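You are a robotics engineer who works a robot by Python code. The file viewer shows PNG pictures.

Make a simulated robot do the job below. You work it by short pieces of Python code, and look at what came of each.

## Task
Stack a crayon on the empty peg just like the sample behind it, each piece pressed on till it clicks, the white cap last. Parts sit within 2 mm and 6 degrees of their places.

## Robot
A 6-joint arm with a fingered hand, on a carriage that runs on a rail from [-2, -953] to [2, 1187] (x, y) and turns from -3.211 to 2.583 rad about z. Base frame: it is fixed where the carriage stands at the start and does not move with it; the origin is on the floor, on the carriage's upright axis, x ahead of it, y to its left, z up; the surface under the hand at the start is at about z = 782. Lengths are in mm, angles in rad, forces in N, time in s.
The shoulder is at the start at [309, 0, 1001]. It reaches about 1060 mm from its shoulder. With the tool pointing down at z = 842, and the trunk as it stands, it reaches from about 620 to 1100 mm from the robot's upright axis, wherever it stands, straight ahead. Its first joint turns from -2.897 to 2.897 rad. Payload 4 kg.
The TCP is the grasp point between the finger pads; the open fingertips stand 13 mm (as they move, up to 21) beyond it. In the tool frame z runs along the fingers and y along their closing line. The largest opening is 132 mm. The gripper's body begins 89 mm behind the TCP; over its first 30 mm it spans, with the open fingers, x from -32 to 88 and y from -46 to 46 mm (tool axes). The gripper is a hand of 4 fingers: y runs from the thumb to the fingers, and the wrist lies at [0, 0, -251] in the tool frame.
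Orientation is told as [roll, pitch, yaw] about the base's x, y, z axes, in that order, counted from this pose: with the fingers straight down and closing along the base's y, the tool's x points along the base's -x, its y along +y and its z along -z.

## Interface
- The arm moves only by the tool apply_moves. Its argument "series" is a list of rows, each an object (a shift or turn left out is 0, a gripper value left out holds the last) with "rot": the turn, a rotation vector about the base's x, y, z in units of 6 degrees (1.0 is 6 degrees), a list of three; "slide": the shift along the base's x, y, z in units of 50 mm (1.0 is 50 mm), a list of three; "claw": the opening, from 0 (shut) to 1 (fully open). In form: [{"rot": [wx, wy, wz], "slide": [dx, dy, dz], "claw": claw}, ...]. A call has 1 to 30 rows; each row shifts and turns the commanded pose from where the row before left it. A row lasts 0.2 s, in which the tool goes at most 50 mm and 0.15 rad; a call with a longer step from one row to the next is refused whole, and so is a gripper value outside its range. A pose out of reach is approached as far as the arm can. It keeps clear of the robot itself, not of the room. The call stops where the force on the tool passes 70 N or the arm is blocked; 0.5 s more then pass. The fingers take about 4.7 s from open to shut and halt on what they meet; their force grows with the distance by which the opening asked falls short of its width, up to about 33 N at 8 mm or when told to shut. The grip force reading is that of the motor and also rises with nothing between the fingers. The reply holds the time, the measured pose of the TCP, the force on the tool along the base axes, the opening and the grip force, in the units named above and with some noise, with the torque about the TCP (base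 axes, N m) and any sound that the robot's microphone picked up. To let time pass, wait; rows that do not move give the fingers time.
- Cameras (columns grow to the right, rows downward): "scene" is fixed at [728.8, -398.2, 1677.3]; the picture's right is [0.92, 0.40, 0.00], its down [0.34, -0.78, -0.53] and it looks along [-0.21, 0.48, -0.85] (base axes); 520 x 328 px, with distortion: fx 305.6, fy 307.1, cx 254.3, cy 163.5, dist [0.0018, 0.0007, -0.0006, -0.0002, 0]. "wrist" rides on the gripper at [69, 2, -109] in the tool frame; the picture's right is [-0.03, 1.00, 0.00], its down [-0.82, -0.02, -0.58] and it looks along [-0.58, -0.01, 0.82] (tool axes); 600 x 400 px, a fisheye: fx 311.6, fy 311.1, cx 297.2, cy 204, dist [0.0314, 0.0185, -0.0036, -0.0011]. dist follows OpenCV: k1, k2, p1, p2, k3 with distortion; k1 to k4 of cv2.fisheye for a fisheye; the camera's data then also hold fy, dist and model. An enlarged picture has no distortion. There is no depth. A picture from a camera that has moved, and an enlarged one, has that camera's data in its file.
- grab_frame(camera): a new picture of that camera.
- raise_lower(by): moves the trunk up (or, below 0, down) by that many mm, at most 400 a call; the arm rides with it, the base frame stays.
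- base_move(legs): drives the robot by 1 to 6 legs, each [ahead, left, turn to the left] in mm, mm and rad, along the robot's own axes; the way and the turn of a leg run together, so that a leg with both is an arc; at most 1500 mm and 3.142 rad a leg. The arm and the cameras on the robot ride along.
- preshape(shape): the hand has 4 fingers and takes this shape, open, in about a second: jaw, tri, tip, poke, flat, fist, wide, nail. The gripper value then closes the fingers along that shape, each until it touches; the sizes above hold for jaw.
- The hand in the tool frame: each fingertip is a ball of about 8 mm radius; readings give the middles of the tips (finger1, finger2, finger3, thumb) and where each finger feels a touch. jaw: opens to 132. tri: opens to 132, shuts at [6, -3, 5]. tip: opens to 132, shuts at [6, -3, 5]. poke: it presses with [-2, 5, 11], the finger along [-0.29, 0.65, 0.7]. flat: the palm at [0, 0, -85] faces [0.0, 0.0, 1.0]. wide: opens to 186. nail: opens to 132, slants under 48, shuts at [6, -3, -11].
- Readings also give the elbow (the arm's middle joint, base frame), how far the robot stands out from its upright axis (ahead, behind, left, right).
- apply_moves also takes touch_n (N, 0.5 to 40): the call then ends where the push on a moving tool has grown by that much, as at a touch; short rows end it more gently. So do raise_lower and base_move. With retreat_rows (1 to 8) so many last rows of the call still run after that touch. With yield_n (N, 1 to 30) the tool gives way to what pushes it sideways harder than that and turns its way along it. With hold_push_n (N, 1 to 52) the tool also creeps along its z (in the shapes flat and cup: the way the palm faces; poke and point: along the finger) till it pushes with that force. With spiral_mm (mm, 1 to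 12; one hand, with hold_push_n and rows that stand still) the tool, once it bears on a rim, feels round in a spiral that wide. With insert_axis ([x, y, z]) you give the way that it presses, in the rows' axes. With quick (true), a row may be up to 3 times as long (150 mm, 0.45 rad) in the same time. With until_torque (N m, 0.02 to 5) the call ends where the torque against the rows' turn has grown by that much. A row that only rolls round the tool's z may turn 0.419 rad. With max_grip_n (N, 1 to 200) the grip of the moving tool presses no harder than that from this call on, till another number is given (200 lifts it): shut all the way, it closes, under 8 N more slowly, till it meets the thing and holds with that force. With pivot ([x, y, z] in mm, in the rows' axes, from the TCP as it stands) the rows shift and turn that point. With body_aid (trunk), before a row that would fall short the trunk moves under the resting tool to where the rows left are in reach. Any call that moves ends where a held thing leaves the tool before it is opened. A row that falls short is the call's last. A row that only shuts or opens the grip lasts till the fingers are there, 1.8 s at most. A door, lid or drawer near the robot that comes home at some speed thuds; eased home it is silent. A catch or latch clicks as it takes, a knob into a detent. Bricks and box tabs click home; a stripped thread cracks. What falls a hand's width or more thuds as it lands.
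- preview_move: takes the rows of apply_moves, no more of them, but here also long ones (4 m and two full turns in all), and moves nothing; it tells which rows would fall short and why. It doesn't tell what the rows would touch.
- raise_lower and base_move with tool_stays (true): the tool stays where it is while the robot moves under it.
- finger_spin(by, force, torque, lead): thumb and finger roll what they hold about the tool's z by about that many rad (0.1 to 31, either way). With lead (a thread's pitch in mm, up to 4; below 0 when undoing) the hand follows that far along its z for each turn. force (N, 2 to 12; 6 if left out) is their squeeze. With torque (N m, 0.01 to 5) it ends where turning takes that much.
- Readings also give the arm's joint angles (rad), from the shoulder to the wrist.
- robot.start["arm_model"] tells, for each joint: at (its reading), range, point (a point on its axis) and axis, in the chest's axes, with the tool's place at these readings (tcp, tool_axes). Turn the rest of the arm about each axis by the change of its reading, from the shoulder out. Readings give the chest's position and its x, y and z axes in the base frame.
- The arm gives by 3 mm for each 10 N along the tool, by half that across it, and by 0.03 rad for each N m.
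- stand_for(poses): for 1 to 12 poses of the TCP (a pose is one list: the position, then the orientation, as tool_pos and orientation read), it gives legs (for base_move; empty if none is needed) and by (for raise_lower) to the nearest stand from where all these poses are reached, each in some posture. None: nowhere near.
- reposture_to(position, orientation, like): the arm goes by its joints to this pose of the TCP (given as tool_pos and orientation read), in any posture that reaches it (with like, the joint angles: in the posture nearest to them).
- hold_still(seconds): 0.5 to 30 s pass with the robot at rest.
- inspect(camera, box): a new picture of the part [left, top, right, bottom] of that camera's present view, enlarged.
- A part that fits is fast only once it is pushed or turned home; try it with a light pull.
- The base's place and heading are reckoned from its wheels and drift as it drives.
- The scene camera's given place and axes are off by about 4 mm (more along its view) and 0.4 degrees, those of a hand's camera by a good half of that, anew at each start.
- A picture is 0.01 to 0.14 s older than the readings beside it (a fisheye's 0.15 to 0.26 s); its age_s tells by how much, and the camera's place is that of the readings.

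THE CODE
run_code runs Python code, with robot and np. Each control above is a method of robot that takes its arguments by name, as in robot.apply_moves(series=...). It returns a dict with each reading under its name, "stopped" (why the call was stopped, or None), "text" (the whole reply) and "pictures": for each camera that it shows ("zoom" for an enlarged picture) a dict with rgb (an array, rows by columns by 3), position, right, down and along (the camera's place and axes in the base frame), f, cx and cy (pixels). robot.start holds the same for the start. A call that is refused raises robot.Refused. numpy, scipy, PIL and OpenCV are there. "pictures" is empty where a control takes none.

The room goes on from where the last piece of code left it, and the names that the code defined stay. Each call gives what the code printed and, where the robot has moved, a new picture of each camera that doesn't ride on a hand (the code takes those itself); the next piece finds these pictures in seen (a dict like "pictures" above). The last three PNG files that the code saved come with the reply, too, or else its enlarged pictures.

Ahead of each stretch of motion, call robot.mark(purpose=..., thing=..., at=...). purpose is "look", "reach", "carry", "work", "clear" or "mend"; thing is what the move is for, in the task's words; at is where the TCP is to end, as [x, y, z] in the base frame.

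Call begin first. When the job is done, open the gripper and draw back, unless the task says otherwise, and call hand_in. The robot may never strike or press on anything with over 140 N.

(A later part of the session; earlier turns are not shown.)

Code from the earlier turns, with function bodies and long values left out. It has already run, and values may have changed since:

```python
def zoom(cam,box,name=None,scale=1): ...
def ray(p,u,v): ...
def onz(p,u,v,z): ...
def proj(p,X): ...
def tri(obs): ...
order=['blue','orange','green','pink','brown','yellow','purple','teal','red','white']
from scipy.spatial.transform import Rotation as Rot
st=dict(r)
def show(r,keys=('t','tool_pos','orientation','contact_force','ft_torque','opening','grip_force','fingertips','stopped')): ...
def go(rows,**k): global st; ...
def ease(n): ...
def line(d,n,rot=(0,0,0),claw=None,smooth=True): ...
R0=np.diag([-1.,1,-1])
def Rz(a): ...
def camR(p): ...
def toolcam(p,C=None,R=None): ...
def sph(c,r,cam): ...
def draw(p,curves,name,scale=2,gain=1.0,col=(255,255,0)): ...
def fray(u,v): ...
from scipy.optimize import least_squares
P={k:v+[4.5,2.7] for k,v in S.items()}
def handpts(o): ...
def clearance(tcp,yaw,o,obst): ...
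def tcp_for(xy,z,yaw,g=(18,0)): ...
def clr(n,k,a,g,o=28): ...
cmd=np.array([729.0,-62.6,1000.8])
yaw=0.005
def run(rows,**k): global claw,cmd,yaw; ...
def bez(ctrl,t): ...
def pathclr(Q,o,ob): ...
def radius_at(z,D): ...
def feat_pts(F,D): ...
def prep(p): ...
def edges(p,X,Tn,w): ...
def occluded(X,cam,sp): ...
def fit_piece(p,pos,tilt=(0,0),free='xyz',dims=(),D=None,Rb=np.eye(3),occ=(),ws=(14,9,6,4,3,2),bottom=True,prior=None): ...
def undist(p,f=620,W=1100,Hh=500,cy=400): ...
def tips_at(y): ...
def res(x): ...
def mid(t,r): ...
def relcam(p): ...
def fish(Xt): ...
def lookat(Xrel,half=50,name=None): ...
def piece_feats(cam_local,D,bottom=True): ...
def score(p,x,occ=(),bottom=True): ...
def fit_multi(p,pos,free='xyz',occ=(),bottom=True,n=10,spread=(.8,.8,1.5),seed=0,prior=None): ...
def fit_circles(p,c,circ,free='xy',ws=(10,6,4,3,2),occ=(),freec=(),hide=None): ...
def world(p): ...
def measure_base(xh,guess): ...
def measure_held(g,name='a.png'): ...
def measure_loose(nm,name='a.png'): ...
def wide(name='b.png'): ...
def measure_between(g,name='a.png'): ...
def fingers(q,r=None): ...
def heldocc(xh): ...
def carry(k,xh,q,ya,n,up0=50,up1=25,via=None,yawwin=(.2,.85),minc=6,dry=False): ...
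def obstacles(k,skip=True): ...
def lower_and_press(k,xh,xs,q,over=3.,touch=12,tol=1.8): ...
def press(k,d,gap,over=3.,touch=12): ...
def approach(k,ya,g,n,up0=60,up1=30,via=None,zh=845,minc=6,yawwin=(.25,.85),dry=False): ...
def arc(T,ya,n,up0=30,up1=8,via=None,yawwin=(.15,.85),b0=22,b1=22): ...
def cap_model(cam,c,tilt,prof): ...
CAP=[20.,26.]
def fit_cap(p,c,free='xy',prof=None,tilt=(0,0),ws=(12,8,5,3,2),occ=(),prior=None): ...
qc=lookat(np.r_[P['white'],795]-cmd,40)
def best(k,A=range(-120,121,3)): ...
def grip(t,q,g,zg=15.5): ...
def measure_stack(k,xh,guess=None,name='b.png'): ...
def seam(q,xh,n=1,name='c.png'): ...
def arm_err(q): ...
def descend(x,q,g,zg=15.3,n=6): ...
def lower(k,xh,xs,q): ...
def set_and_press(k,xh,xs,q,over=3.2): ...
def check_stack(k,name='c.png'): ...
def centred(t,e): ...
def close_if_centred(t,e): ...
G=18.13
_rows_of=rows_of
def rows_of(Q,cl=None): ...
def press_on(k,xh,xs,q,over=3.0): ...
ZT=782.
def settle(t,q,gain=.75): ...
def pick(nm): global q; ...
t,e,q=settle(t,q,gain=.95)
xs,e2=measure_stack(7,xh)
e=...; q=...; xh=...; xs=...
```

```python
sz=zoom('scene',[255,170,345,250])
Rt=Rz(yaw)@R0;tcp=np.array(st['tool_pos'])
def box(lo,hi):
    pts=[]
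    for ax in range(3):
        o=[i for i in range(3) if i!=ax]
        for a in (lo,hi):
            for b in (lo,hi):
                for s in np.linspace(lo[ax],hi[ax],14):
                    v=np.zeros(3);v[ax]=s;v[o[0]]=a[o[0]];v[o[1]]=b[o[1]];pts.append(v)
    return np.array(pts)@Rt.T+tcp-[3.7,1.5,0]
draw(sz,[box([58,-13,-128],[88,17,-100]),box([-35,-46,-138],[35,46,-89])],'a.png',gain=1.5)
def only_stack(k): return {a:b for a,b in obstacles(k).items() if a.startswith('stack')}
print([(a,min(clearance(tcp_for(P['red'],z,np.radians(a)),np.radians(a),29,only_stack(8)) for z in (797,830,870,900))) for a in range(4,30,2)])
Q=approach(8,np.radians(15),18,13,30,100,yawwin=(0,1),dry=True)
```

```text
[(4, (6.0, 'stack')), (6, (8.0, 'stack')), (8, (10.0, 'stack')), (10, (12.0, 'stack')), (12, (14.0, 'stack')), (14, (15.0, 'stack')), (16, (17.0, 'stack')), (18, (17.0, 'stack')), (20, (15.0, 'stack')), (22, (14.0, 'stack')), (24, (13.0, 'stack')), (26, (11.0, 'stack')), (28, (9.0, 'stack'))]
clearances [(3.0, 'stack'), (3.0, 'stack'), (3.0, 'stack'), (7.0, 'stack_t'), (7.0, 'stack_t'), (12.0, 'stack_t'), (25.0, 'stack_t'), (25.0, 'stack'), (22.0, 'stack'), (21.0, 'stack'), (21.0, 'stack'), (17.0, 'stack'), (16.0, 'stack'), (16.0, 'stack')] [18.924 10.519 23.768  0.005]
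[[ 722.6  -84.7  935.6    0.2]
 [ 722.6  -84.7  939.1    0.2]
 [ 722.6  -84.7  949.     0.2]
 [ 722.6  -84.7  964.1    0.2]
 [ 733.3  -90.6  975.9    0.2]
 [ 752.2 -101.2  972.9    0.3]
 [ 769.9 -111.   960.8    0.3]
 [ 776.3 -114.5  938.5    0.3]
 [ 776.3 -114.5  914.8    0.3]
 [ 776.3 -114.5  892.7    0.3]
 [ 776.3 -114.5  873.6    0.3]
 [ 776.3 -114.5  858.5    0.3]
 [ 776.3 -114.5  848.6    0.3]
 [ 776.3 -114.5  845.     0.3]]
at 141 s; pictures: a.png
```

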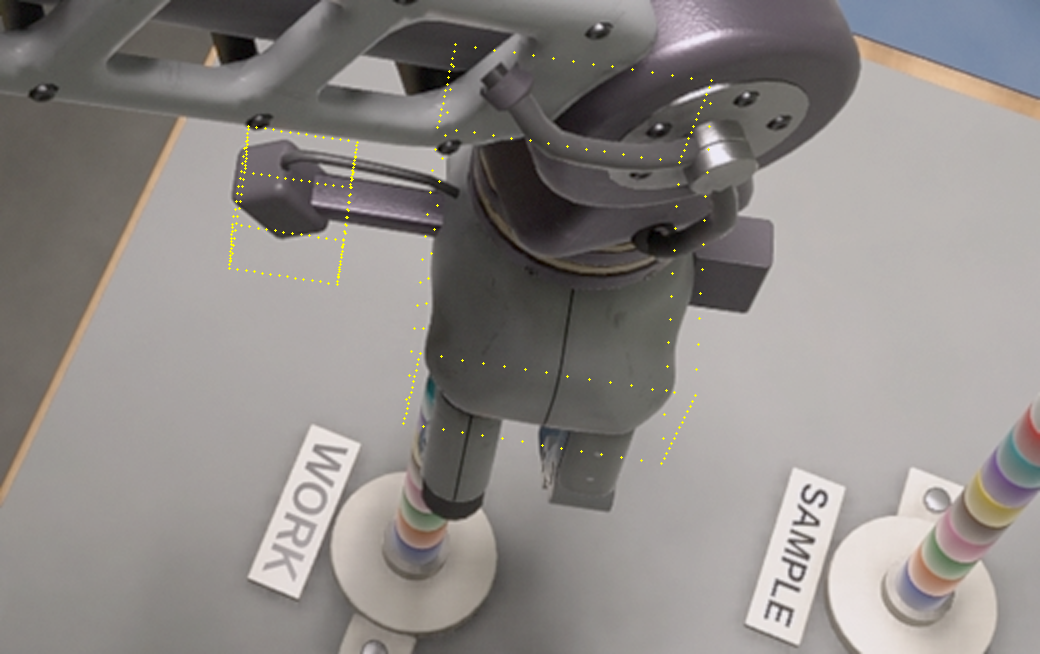

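```python
def approach(k,ya,g,n,up0=60,up1=30,via=None,zh=845,minc=6,yawwin=(0,1)):
    nm=order[k];T=tcp_for(P[nm],zh,ya,(g,0))+[.6,1.,0];Q=arc(T,ya,n,up0,up1,via,yawwin);ob=obstacles(k,False);A=Q-[1,1.3,0,0]
    print('clearances',[clearance(x[:3],x[3],28,ob) for x in A],pathclr(A,28,ob))
    assert pathclr(A,28,ob)[0]>=2 and pathclr(A[n//2:],28,ob)[0]>=minc
    robot.mark(purpose="clear",thing=order[k-1]+" piece",at=[float(x) for x in cmd+[0,0,30]])
    run([{'claw':29/132}]);assert st['opening']>25
    robot.mark(purpose="reach",thing=nm+(" piece" if nm!='white' else " cap"),at=[float(T[0]),float(T[1]),ZT+16])
    return run(rows_of(Q))
r=approach(8,np.radians(15),18,14,37,105,minc=12)
x,e,q=measure_loose('red');wide()
```

```text
clearances [(3.0, 'stack'), (3.0, 'stack'), (3.0, 'stack'), (7.0, 'stack_t'), (12.0, 'stack_t'), (13.0, 'stack_t'), (20.0, 'stack_t'), (28.0, 'stack_t'), (23.0, 'stack'), (21.0, 'stack'), (21.0, 'stack'), (20.0, 'stack'), (17.0, 'stack'), (17.0, 'stack'), (17.0, 'stack')] (3.0, 'stack', np.float64(0.0))
t: 142.8
tool_pos: [720.9, -86.0, 938.8]
orientation: [0.001, -0.001, 0.249]
contact_force: [-0.3, -0.7, -0.6]
mean force: [-0.13, 0.09, 0.66]
ft_torque: [0.02, 0.0, 0.0]
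opening: 32.1
grip_force: 0.1
shape: tri
fingertips: [[17.9, 24.2, 5.4], [-17.4, 22.1, 5.0], [-18.3, -21.6, 4.5], [18.0, -23.7, 5.3]]
joints allow a turn about the tool's z of: [4.189, -1.745]
cmd [722.6 -84.7 935.6] 0.244 meas-cmd [-1.7 -1.3  3.2]
t: 146.0
tool_pos: [774.2, -117.4, 843.6]
orientation: [0.003, 0.0, 0.258]
contact_force: [0.5, -0.6, -0.2]
ft_torque: [0.02, 0.03, 0.01]
opening: 31.3
grip_force: 0.2
shape: tri
fingertips: [[18.3, 22.3, 5.1], [-17.4, 22.1, 5.0], [-18.3, -21.6, 4.5], [18.3, -23.8, 5.3]]
joints allow a turn about the tool's z of: [4.189, -1.745]
cmd [ 776.6 -114.5  845. ] 0.262 meas-cmd [-2.4 -2.9 -1.4]
red [-16.809  -3.684 -62.517] 0.75 tool [17.243  0.489 62.505] world [ 757.09  -120.894  781.83 ]
at 146 s; pictures: scene, a.png, b.png
```

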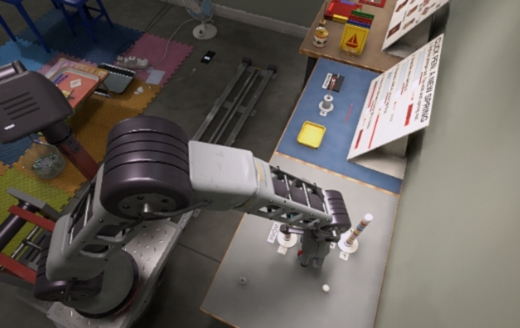

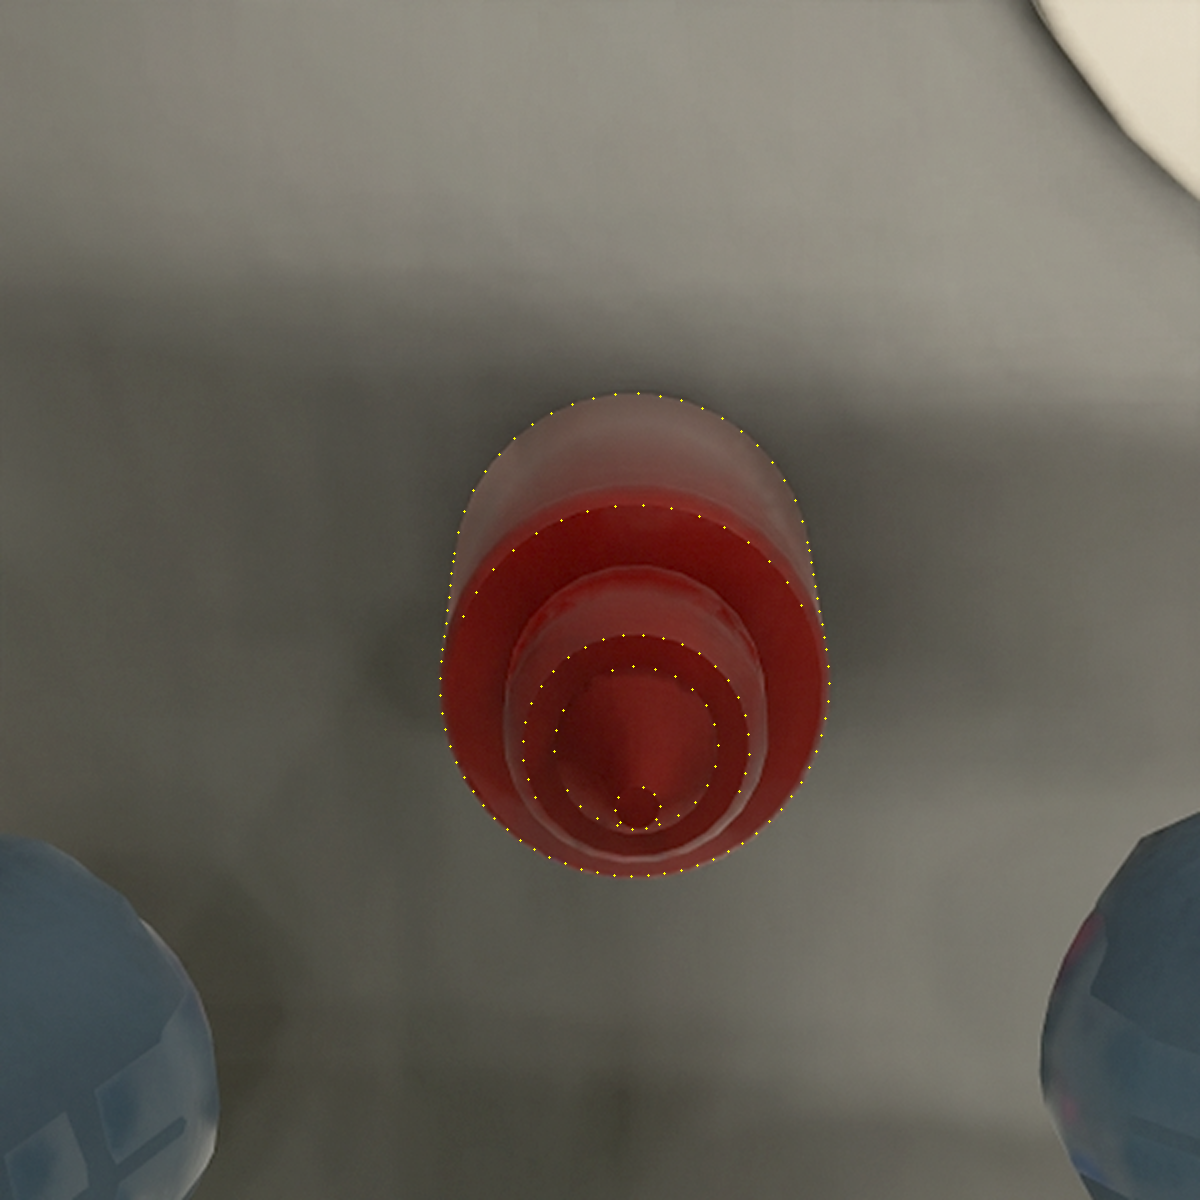

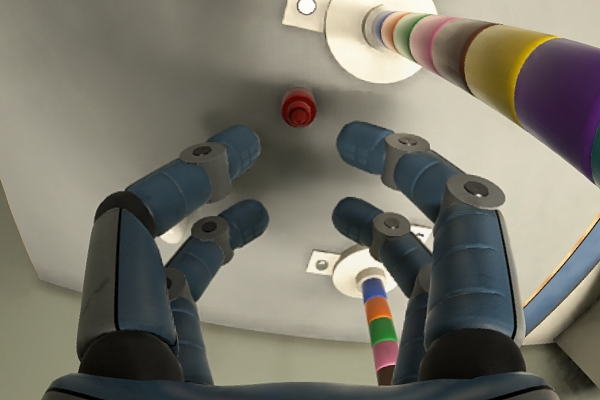

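```python
BIAS=np.array([-.8,-1.5,-.3])
xh,e,q,t=pick('red');wide()
```

```text
red [-16.807  -3.684 -62.521] 0.75 tool [17.241  0.489 62.509] world [ 757.092 -120.894  781.826]
d [  0.2     0.124 -46.308]
t: 147.5
tool_pos: [777.4, -116.9, 797.4]
orientation: [0.003, 0.0, 0.258]
contact_force: [-0.2, 0.6, -0.3]
ft_torque: [-0.01, 0.01, 0.01]
opening: 31.3
grip_force: 0.0
shape: tri
fingertips: [[18.3, 22.3, 5.1], [-17.4, 22.1, 5.0], [-18.3, -21.6, 4.5], [18.3, -23.8, 5.3]]
joints allow a turn about the tool's z of: [4.189, -1.745]
cmd [ 776.8 -114.4  798.7] 0.262 meas-cmd [ 0.6 -2.5 -1.3]
between [19.107  0.347 17.097] 0.83
t: 148.6
tool_pos: [774.6, -116.5, 797.3]
orientation: [0.004, 0.0, 0.258]
contact_force: [-0.5, -0.2, 0.5]
ft_torque: [0.02, 0.02, 0.0]
opening: 24.5
grip_force: 0.1
shape: tri
fingertips: [[18.0, 19.4, 4.0], [-17.6, 19.2, 5.7], [-18.0, -19.0, 4.2], [18.0, -19.5, 4.1]]
joints allow a turn about the tool's z of: [4.189, -1.745]
cmd [ 776.1 -114.6  798.7] 0.262 meas-cmd [-1.5 -1.9 -1.4]
between [16.428 -0.371 14.927] 0.73
t: 149.0
tool_pos: [776.7, -115.9, 797.6]
orientation: [0.004, -0.001, 0.258]
contact_force: [-0.6, 0.1, -0.3]
ft_torque: [-0.01, 0.0, -0.02]
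opening: 24.1
grip_force: 0.1
shape: tri
fingertips: [[18.0, 19.4, 4.0], [-17.8, 19.7, 4.8], [-17.9, -19.7, 4.8], [18.0, -19.5, 4.1]]
joints allow a turn about the tool's z of: [4.189, -1.745]
cmd [ 777.3 -114.3  798.7] 0.262 meas-cmd [-0.6 -1.6 -1.1]
between [17.225 -0.533 15.146] 0.79
NOT CLOSED
at 149 s; pictures: scene, a.png, b.png
```

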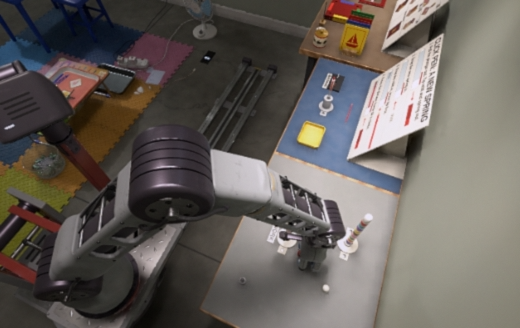

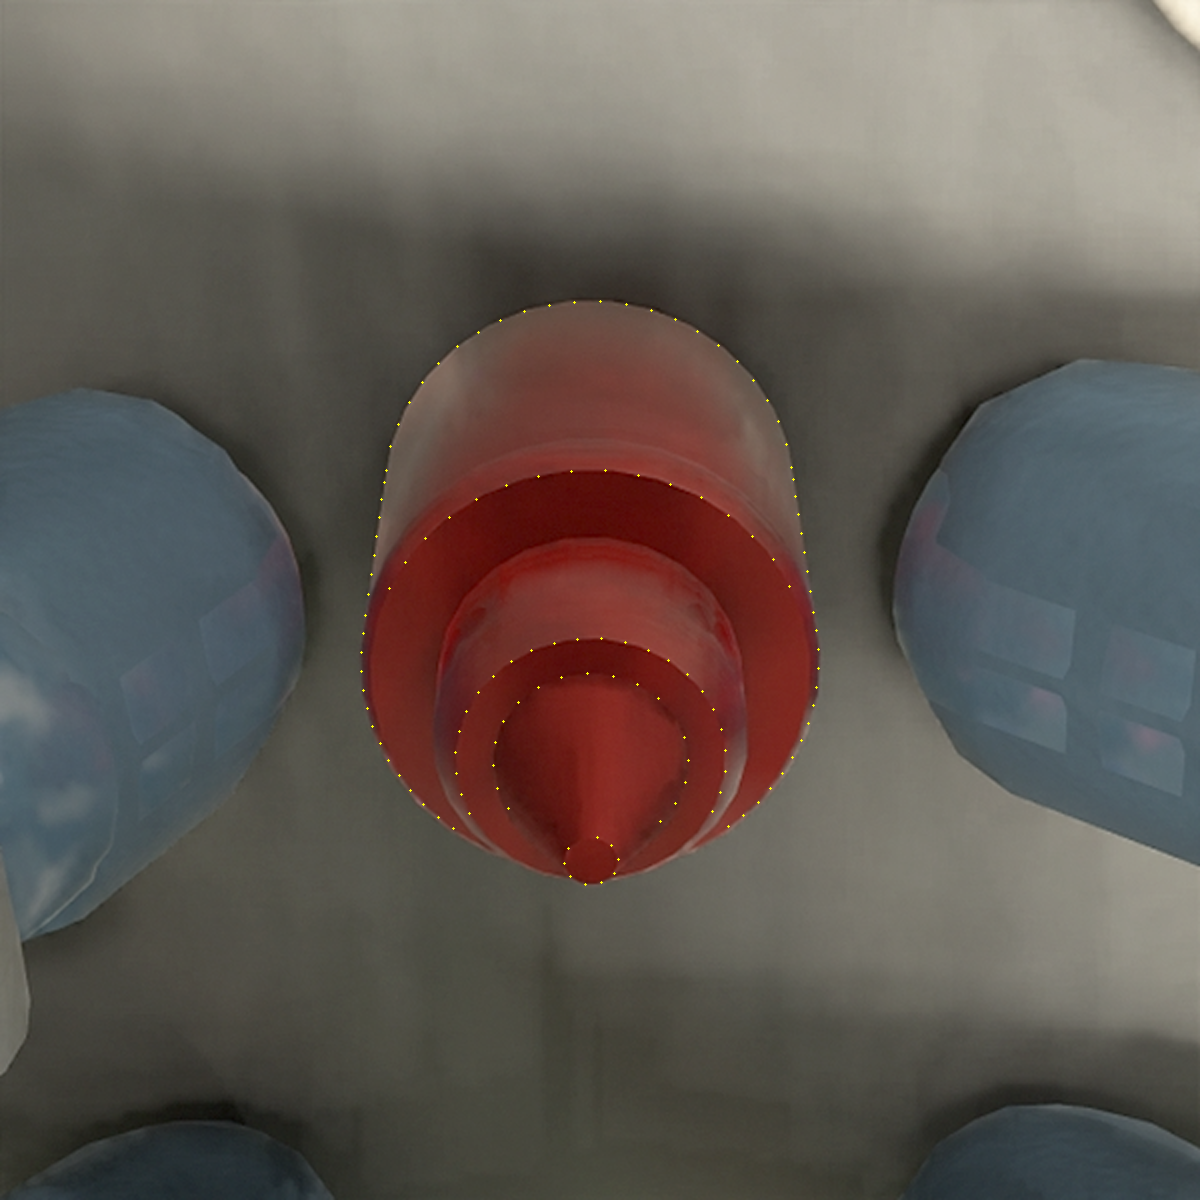

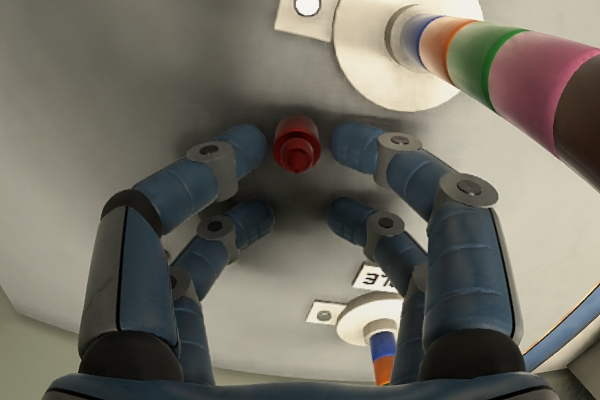

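```python
r=run([{'claw':20.8/132}]);t,e,q=measure_between(G)
if e>.55 and not centred(t,e):
    r=run(line(q['Rt']@np.array([(t[0]-G)*.8,0,0]),1)+[{},{}]);t,e,q=measure_between(G)
xh,e,q=close_if_centred(t,e)
```

```text
t: 149.7
tool_pos: [776.5, -115.9, 797.4]
orientation: [0.004, 0.0, 0.258]
contact_force: [-0.1, 0.4, -1.0]
mean force: [0.31, 0.01, 0.01]
ft_torque: [0.01, 0.02, 0.01]
opening: 20.9
grip_force: 0.2
shape: tri
fingertips: [[16.9, 15.0, 4.7], [-18.0, 14.2, 3.4], [-18.0, -14.7, 3.7], [17.9, -16.2, 4.6]]
joints allow a turn about the tool's z of: [4.189, -1.745]
cmd [ 777.3 -114.3  798.7] 0.262 meas-cmd [-0.8 -1.6 -1.3]
between [18.662 -0.269 15.096] 0.73
t: 150.5
tool_pos: [775.6, -114.9, 797.0]
orientation: [0.003, 0.0, 0.258]
contact_force: [-0.4, 0.8, -0.1]
mean force: [-0.23, 0.2, 0.32]
ft_torque: [0.0, 0.04, 0.0]
opening: 19.9
grip_force: 0.1
shape: tri
fingertips: [[17.6, 18.2, 4.8], [-17.3, 17.8, 5.1], [-18.4, -18.6, 5.6], [17.7, -18.4, 5.1]]
joints allow a turn about the tool's z of: [4.189, -1.745]
cmd [ 776.9 -114.4  798.7] 0.262 meas-cmd [-1.3 -0.5 -1.7]
between [18.501 -1.26  15.25 ] 0.79
NOT CLOSED
at 151 s; pictures: scene, a.png
```

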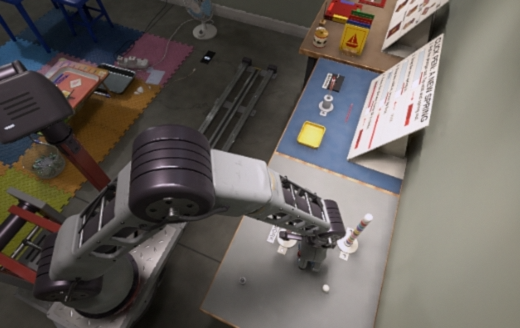

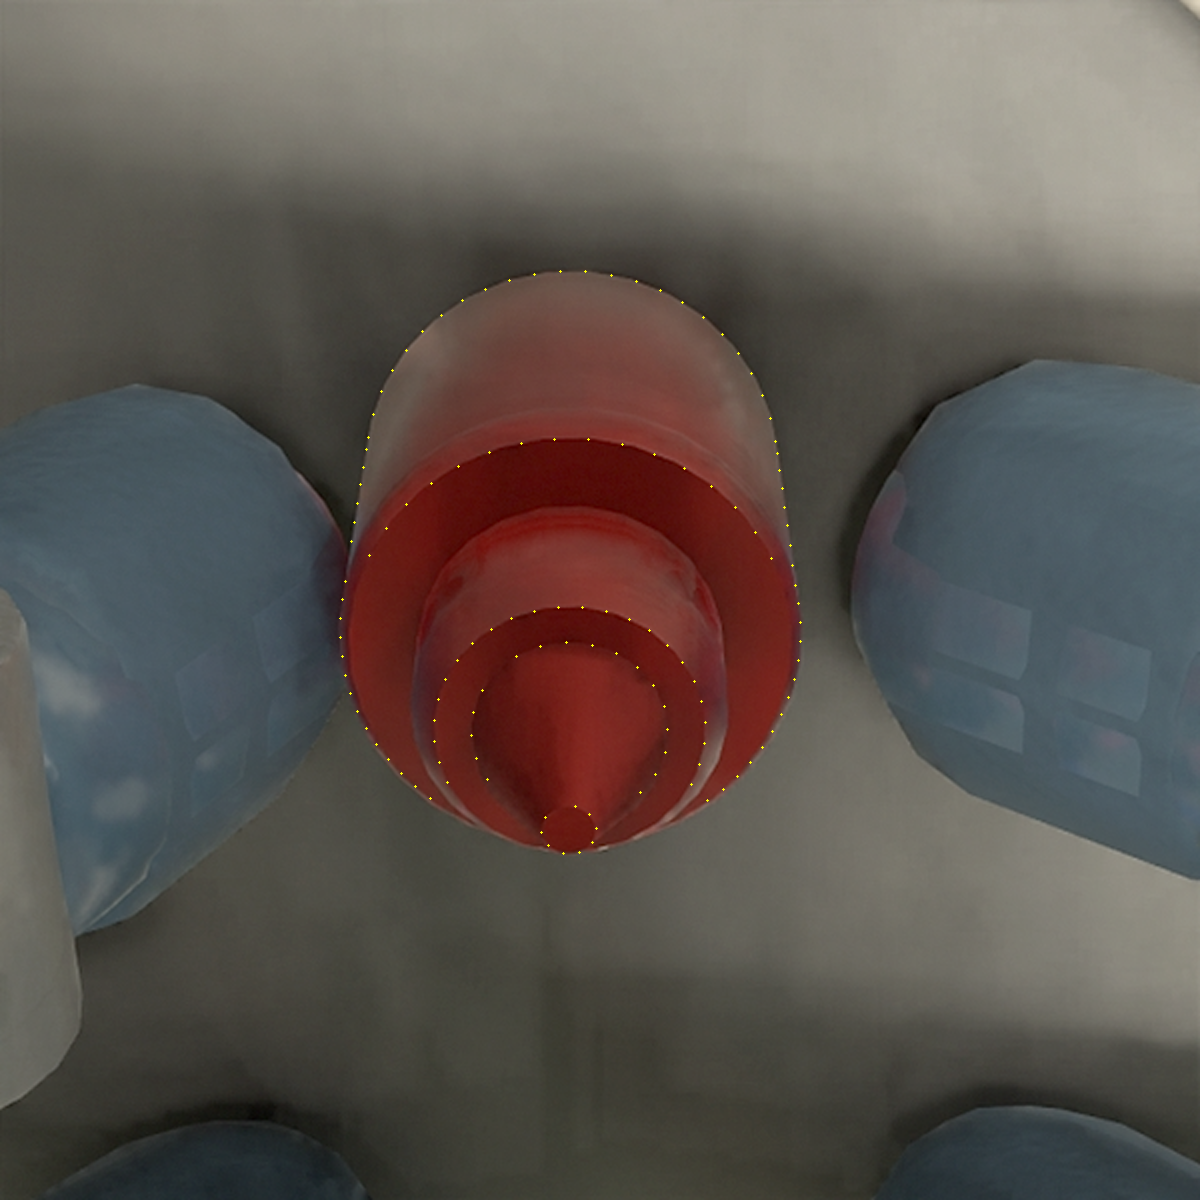

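```python
r=run([{'claw':0.},{}],max_grip_n=7.9);xh,e,q=measure_held([18.8,.3,14.7],'c.png')
```

```text
t: 152.3
tool_pos: [775.6, -114.9, 796.9]
orientation: [0.004, 0.0, 0.258]
contact_force: [-0.5, -0.2, 0.2]
mean force: [0.07, -0.05, 0.0]
ft_torque: [-0.01, -0.02, 0.01]
opening: 7.5
grip_force: 8.1
shape: tri
fingertips: [[17.9, 15.5, 5.2], [-18.3, 5.7, 4.4], [-17.7, -4.8, 3.4], [18.6, -12.4, 4.5]]
touch: [[18.0, 10.4, 4.8], -, -, [18.1, -6.7, 5.5]]
joints allow a turn about the tool's z of: [4.189, -1.745]
cmd [ 776.9 -114.4  798.7] 0.262 meas-cmd [-1.3 -0.5 -1.8]
held [-18.025  -2.688 -14.678   0.006  -0.006] 0.75 [18.151  1.947 14.639]
at 152 s; pictures: scene, c.png
```

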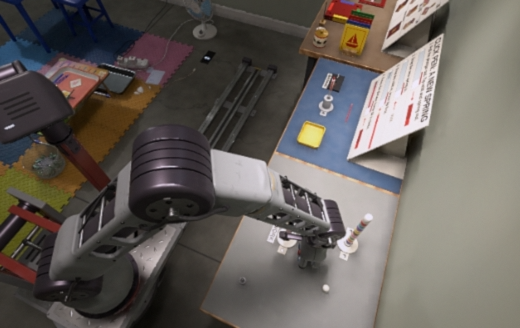

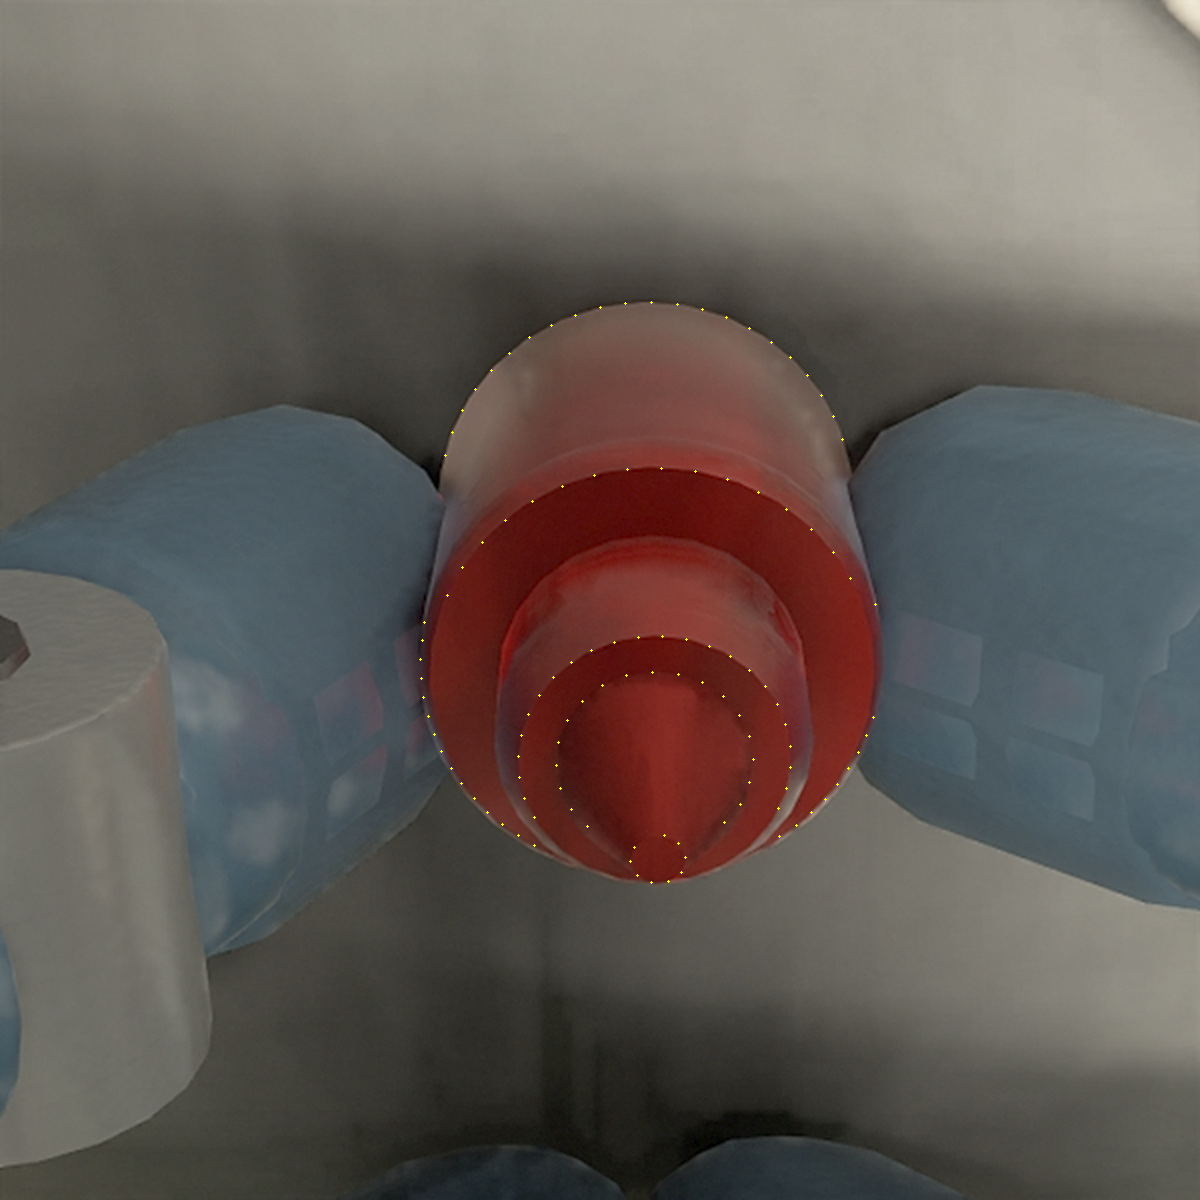

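```python
P['peg']=np.array([705.9,-89.0])
r=carry(8,xh,q,np.radians(15),16,162,7,yawwin=(0,1),minc=6)
xh,e,q=measure_held(q['Rt'].T@xh[:3]);xs,e2=measure_stack(8,xh)
if e>.55 and e2>.55:
    xh,xs,q,e=lower(8,xh,xs,q)
    if e>.55: xh,xs,q=press_on(8,xh,xs,q)
```

```text
clearances [(13.0, 'base'), (14.0, 'base'), (15.0, 'stack'), (15.0, 'stack'), (15.0, 'stack'), (15.0, 'stack'), (20.0, 'stack_t'), (22.0, 'stack'), (25.0, 'stack'), (31.0, 'stack'), (36.0, 'stack_t'), (30.0, 'stack_t'), (25.0, 'stack_t'), (23.0, 'stack_t'), (18.0, 'stack_t'), (11.0, 'stack_t'), (8.0, 'stack_t')] [15.168  8.469 23.525  0.   ]
piece: distance from stack axis, height over its tip [[60.0, -174.0], [60.0, -172.0], [60.0, -164.0], [60.0, -151.0], [60.0, -135.0], [60.0, -116.0], [60.0, -95.0], [60.0, -72.0], [60.0, -48.0], [60.0, -25.0], [58.0, -2.0], [44.0, 13.0], [26.0, 21.0], [10.0, 22.0], [1.0, 16.0], [1.0, 8.0], [1.0, 5.0]]
t: 155.8
tool_pos: [721.9, -85.8, 975.9]
orientation: [0.003, 0.0, 0.258]
contact_force: [-0.3, -0.2, 0.5]
ft_torque: [-0.02, 0.0, 0.02]
opening: 7.5
grip_force: 7.9
shape: tri
fingertips: [[17.9, 15.5, 5.2], [-18.3, 5.7, 4.4], [-17.7, -4.8, 3.4], [18.6, -12.4, 4.5]]
touch: [[17.6, 9.4, 4.9], -, -, [17.4, -7.1, 4.6]]
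joints allow a turn about the tool's z of: [4.189, -1.745]
cmd [724.2 -85.  978.3] 0.262 meas-cmd [-2.3 -0.8 -2.4]
held [-18.151  -2.758 -14.255   0.006  -0.005] 0.77 [18.256  1.911 14.259]
stack [-17.046  -2.071 -50.836] 0.84 61 world [705.191 -88.623 925.209] | err [1.104 0.687] to seat 18.58
t: 156.7
tool_pos: [723.5, -87.1, 970.1]
orientation: [0.003, 0.0, 0.258]
contact_force: [0.1, 0.8, 0.4]
ft_torque: [0.01, 0.03, -0.05]
opening: 7.5
grip_force: 8.3
shape: tri
fingertips: [[17.9, 15.5, 5.2], [-18.3, 5.7, 4.4], [-17.7, -4.8, 3.4], [18.6, -12.4, 4.5]]
touch: [[17.7, 10.3, 5.1], -, -, [17.9, -7.0, 6.3]]
joints allow a turn about the tool's z of: [4.189, -1.745]
cmd [724.9 -84.3 970.3] 0.262 meas-cmd [-1.4 -2.8 -0.2]
held [-18.111  -2.808 -14.384   0.007  -0.005] 0.78 [18.239  1.886 14.372]
stack [-17.684  -2.793 -44.07 ] 0.8 58 world [706.113 -89.4   925.658] | err [0.427 0.015] to seat 11.69
t: 158.4
tool_pos: [724.1, -85.8, 957.9]
orientation: [0.004, 0.0, 0.258]
contact_force: [-0.1, -0.6, 5.0]
ft_torque: [-0.04, 0.06, 0.0]
opening: 7.4
grip_force: 7.9
shape: tri
fingertips: [[17.9, 15.4, 3.9], [-18.3, 5.7, 4.4], [-17.7, -4.8, 3.4], [18.5, -12.8, 5.2]]
touch: [[18.0, 10.1, 3.7], -, -, [18.3, -6.8, 4.7]]
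joints allow a turn about the tool's z of: [4.189, -1.745]
heard: snap
cmd [725.3 -84.3 955.6] 0.262 meas-cmd [-1.2 -1.5  2.3]
held [-18.242  -3.198 -13.628   0.019   0.028] 0.8 [18.444  1.502 13.649]
bottoms of the pieces below, from this one: [-18.103 -36.241] 0.48
piece world [705.767 -89.108 944.939] wanted z 944.0
at 158 s; pictures: scene, b.png, a.png, c.png
```

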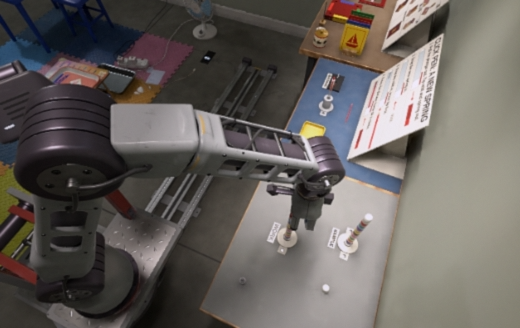

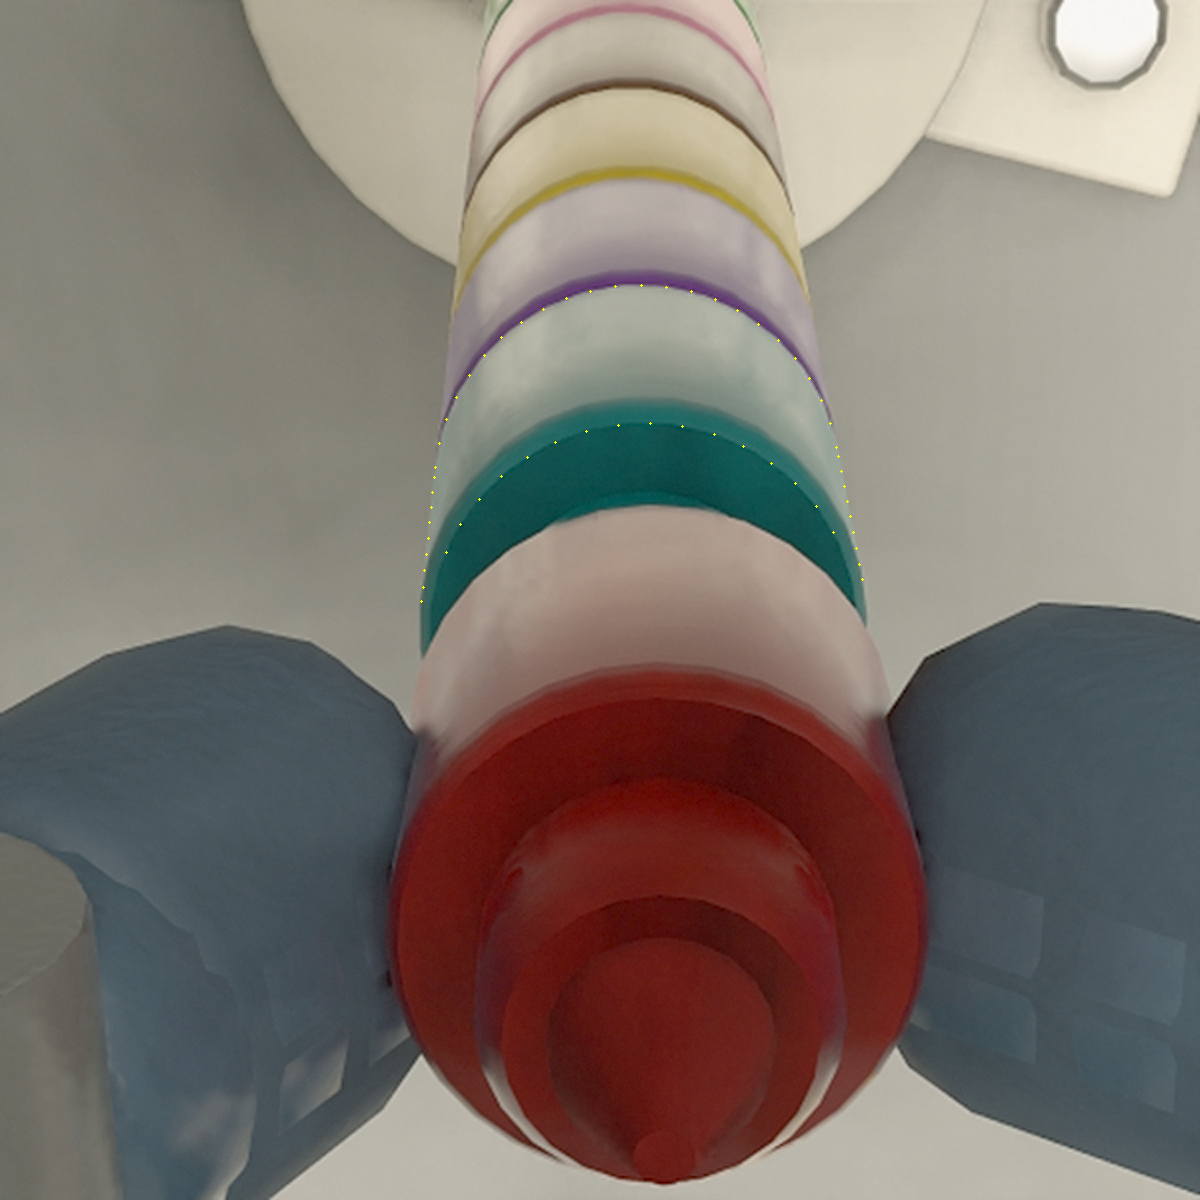

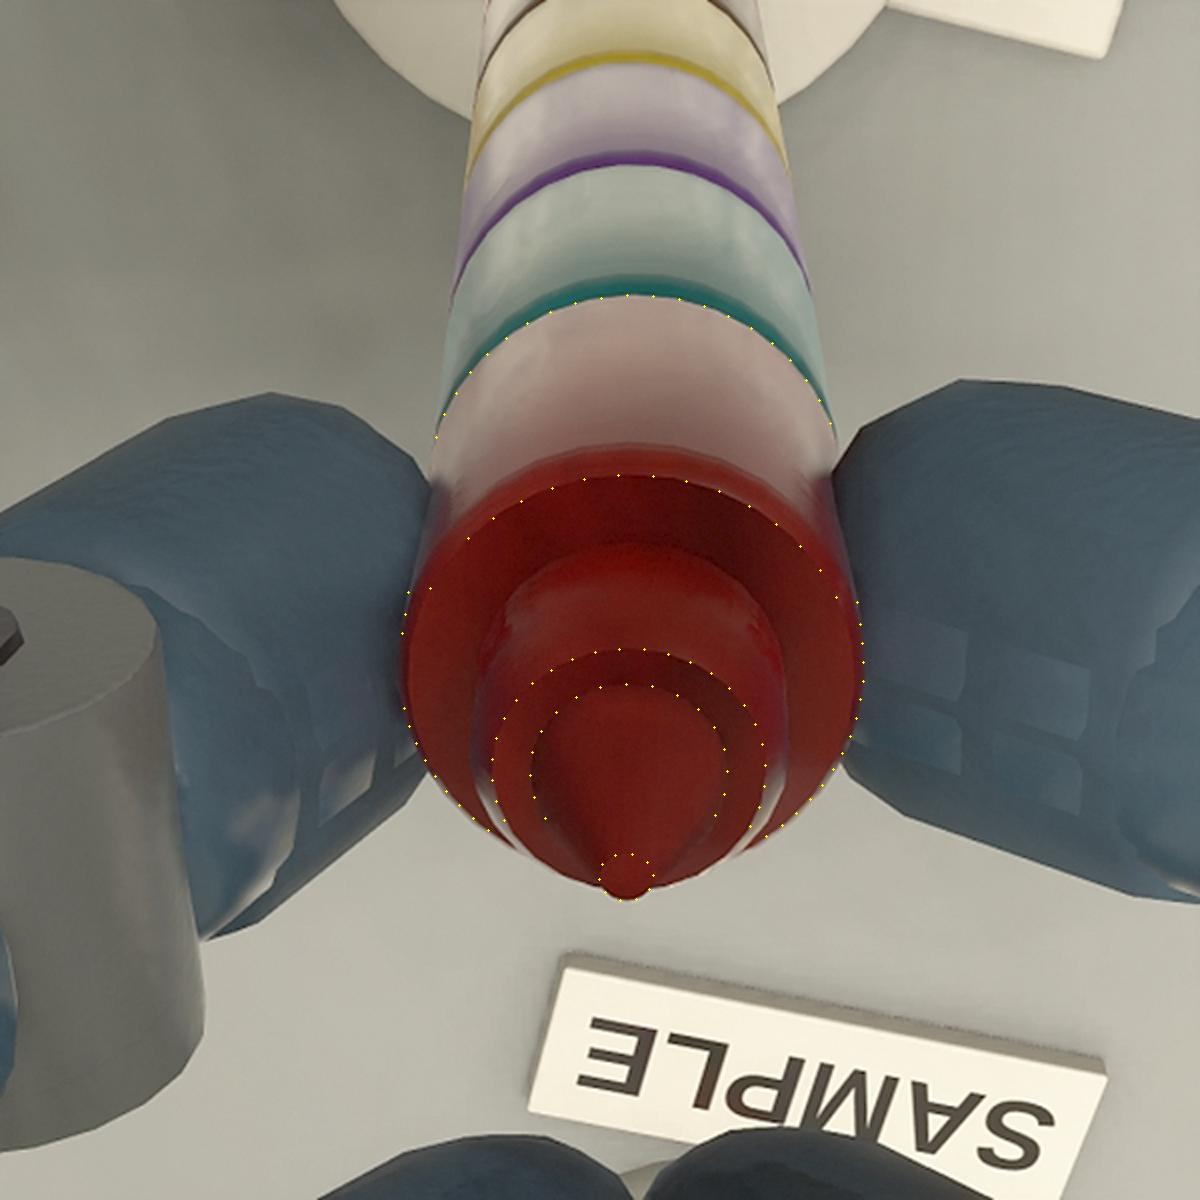

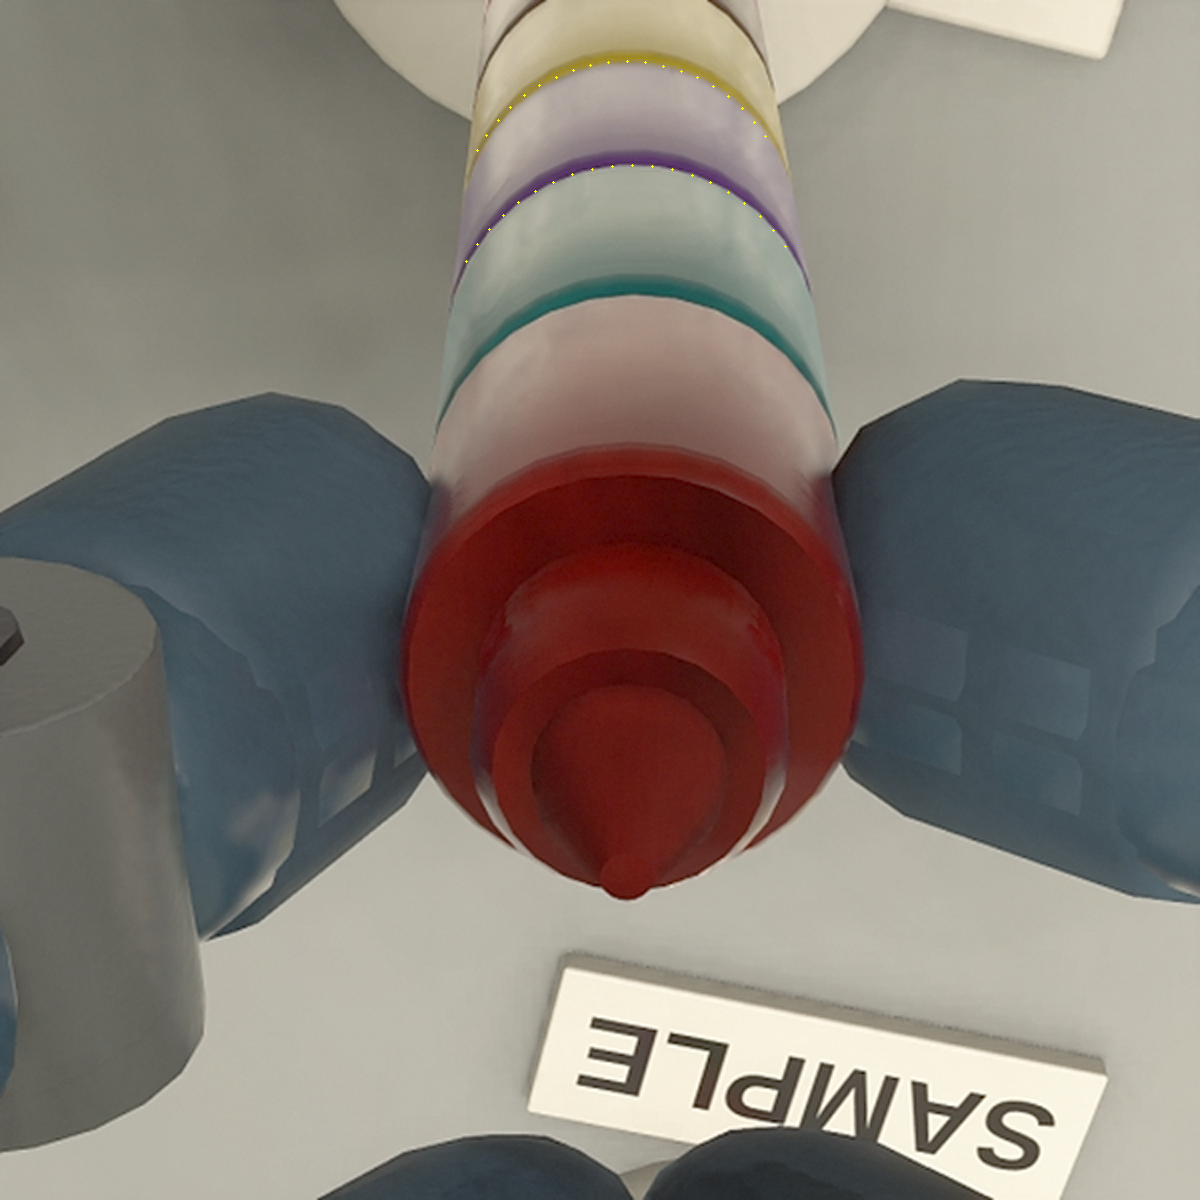

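```python
def rows_of(Q,cl=None): return _rows_of(Q,cl)+[{}]
P['white']=np.array([849.6,-184.6])
r=approach(9,np.radians(10),18,16,36,70,minc=20)
def cap_model(cam,c,tilt,prof):
    h1,h2=prof;r2=CR2
    R=Rot.from_rotvec([tilt[0],tilt[1],0]).as_matrix();cl=R.T@(cam-c);az=np.arctan2(cl[1],cl[0]);D=np.hypot(*cl[:2]);h=np.arccos(9/D);X=[];T=[]
    def ring(r_,z_,A):
        for a in A: X.append([r_*np.cos(a),r_*np.sin(a),z_]);T.append([-np.sin(a),np.cos(a),0])
    ring(9,.35,az+np.linspace(-h,h,30))
    for a in (az-h,az+h):
        for z in np.linspace(2,h1-1,12): X.append([9*np.cos(a),9*np.sin(a),z]);T.append([0,0,1])
    m=(9-r2)/(h2-h1);cs=(9-m*(cl[2]-h1))/D;hc=np.arccos(np.clip(cs,-1,1))
    for s in (1,-1): ring(9,h1,az+s*np.linspace(h,hc,max(3,int((hc-h)*14))))
    if cs>-1: ring(r2,h2,az+np.linspace(hc,2*np.pi-hc,max(3,int((np.pi-hc)*20))))
    return np.array(X)@R.T+c,np.array(T)@R.T
def fit_cap(p,c,free='xy',prof=None,tilt=(0,0),ws=(22,14,9,6,4,3,2),occ=(),prior=None):
    x=np.r_[c,tilt,CAP if prof is None else prof].astype(float);idx=[i for i,k in enumerate('xyzabhH') if k in free]
    for w in ws:
        X,T=cap_model(p['position'],x[:3],x[3:5],x[5:]);e,n,wt=edges(p,X,T,w);vis=~occluded(X,p['position'],occ);wt=wt*vis
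        R=Rot.from_rotvec([x[3],x[4],0]).as_matrix();L=(X-x[:3])@R;x0=x.copy();m1=np.abs(L[:,2]-x0[5])<1e-6;m2=np.abs(L[:,2]-x0[6])<1e-6
        def raw(y):
            z=x0.copy();z[idx]=y;M=L.copy();M[m1,2]=z[5];M[m2,2]=z[6]
            return ((proj(p,M@Rot.from_rotvec([z[3],z[4],0]).as_matrix().T+z[:3])-e)*n).sum(1),z
        def res(y):
            o,z=raw(y);return o*wt if prior is None else np.r_[o*wt,prior(z)]
        s=least_squares(res,x[idx],loss='cauchy' if w<7 else 'soft_l1',f_scale=max(.5,w/5),x_scale=[[1,1,1,.02,.02,1,1][i] for i in idx]);x[idx]=s.x
    return x,X[wt>0],round(float((np.exp(-2*raw(s.x)[0]**2)*(wt>0))[vis].mean()),2)
CAP=[24.5,28.5]
for CR2 in (6.,6.5,7.,7.5):
    x,X,e=fit_cap(qc,np.r_[849.2,-185.3,781.7]-qc['tcp'],'xyzhH');print(CR2,x,x[:3]+qc['tcp'],e)
CR2=7.;x,X,e=fit_cap(qc,np.r_[849.2,-185.3,781.7]-qc['tcp'],'xyzhH');draw(qc,[X],'c.png')
q=lookat(np.r_[P['white'],ZT+14]-cmd,50);x,X,e=fit_cap(q,np.r_[P['white'],ZT]-q['tcp'],'xyzh',prof=x[5:],occ=fingers(q));print(x,x[:3]+q['tcp'],q['Rt'].T@x[:3],e);draw(q,[X],'a.png');wide()
```

```text
clearances [(3.0, 'stack'), (3.0, 'stack'), (3.0, 'stack'), (7.0, 'stack_t'), (11.0, 'stack_t'), (19.0, 'stack_t'), (38.0, 'stack_t'), (60.0, 'stack_t'), (66.0, 'sample'), (63.0, 'sample'), (67.0, 'sample'), (72.0, 'sample'), (69.0, 'white_t'), (49.0, 'white_t'), (34.0, 'white_t'), (25.0, 'white_t'), (22.0, 'white_t')] (3.0, 'stack', np.float64(0.0))
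t: 160.8
tool_pos: [725.4, -85.0, 958.7]
orientation: [0.004, 0.0, 0.258]
contact_force: [-0.6, 0.2, -0.2]
mean force: [-0.18, 0.29, 0.33]
ft_torque: [0.02, 0.01, -0.02]
opening: 28.8
grip_force: 0.1
shape: tri
fingertips: [[18.2, 23.5, 4.5], [-17.5, 21.8, 4.9], [-17.8, -22.6, 4.9], [18.4, -22.0, 5.2]]
joints allow a turn about the tool's z of: [4.189, -1.745]
cmd [725.3 -84.3 955.6] 0.262 meas-cmd [ 0.1 -0.7  3.1]
t: 164.4
tool_pos: [867.2, -181.6, 842.6]
orientation: [0.003, 0.003, 0.173]
contact_force: [0.2, 0.4, 0.0]
ft_torque: [0.01, -0.01, 0.02]
opening: 28.3
grip_force: 0.1
shape: tri
fingertips: [[18.5, 22.9, 5.2], [-17.5, 21.8, 4.9], [-17.8, -22.6, 4.9], [18.4, -22.0, 5.2]]
joints allow a turn about the tool's z of: [4.363, -1.571]
cmd [ 867.9 -180.5  845. ] 0.175 meas-cmd [-0.7 -1.1 -2.4]
6.0 [127.944 -90.51  -69.245   0.      0.     24.957  29.758] [ 850.534 -186.261  779.086] 0.66
6.5 [127.753 -90.407 -69.064   0.      0.     24.856  29.392] [ 850.343 -186.158  779.268] 0.64
7.0 [127.442 -90.22  -68.762   0.      0.     24.695  28.988] [ 850.032 -185.971  779.57 ] 0.69
7.5 [127.767 -90.418 -69.08    0.      0.     24.813  28.683] [ 850.358 -186.169  779.251] 0.77
[-16.473  -2.087 -61.194   0.      0.     23.727  28.988] [ 851.009 -185.365  782.542] [16.537  0.496 61.21 ] 0.91
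at 164 s; pictures: scene, c.png, a.png, b.png
```

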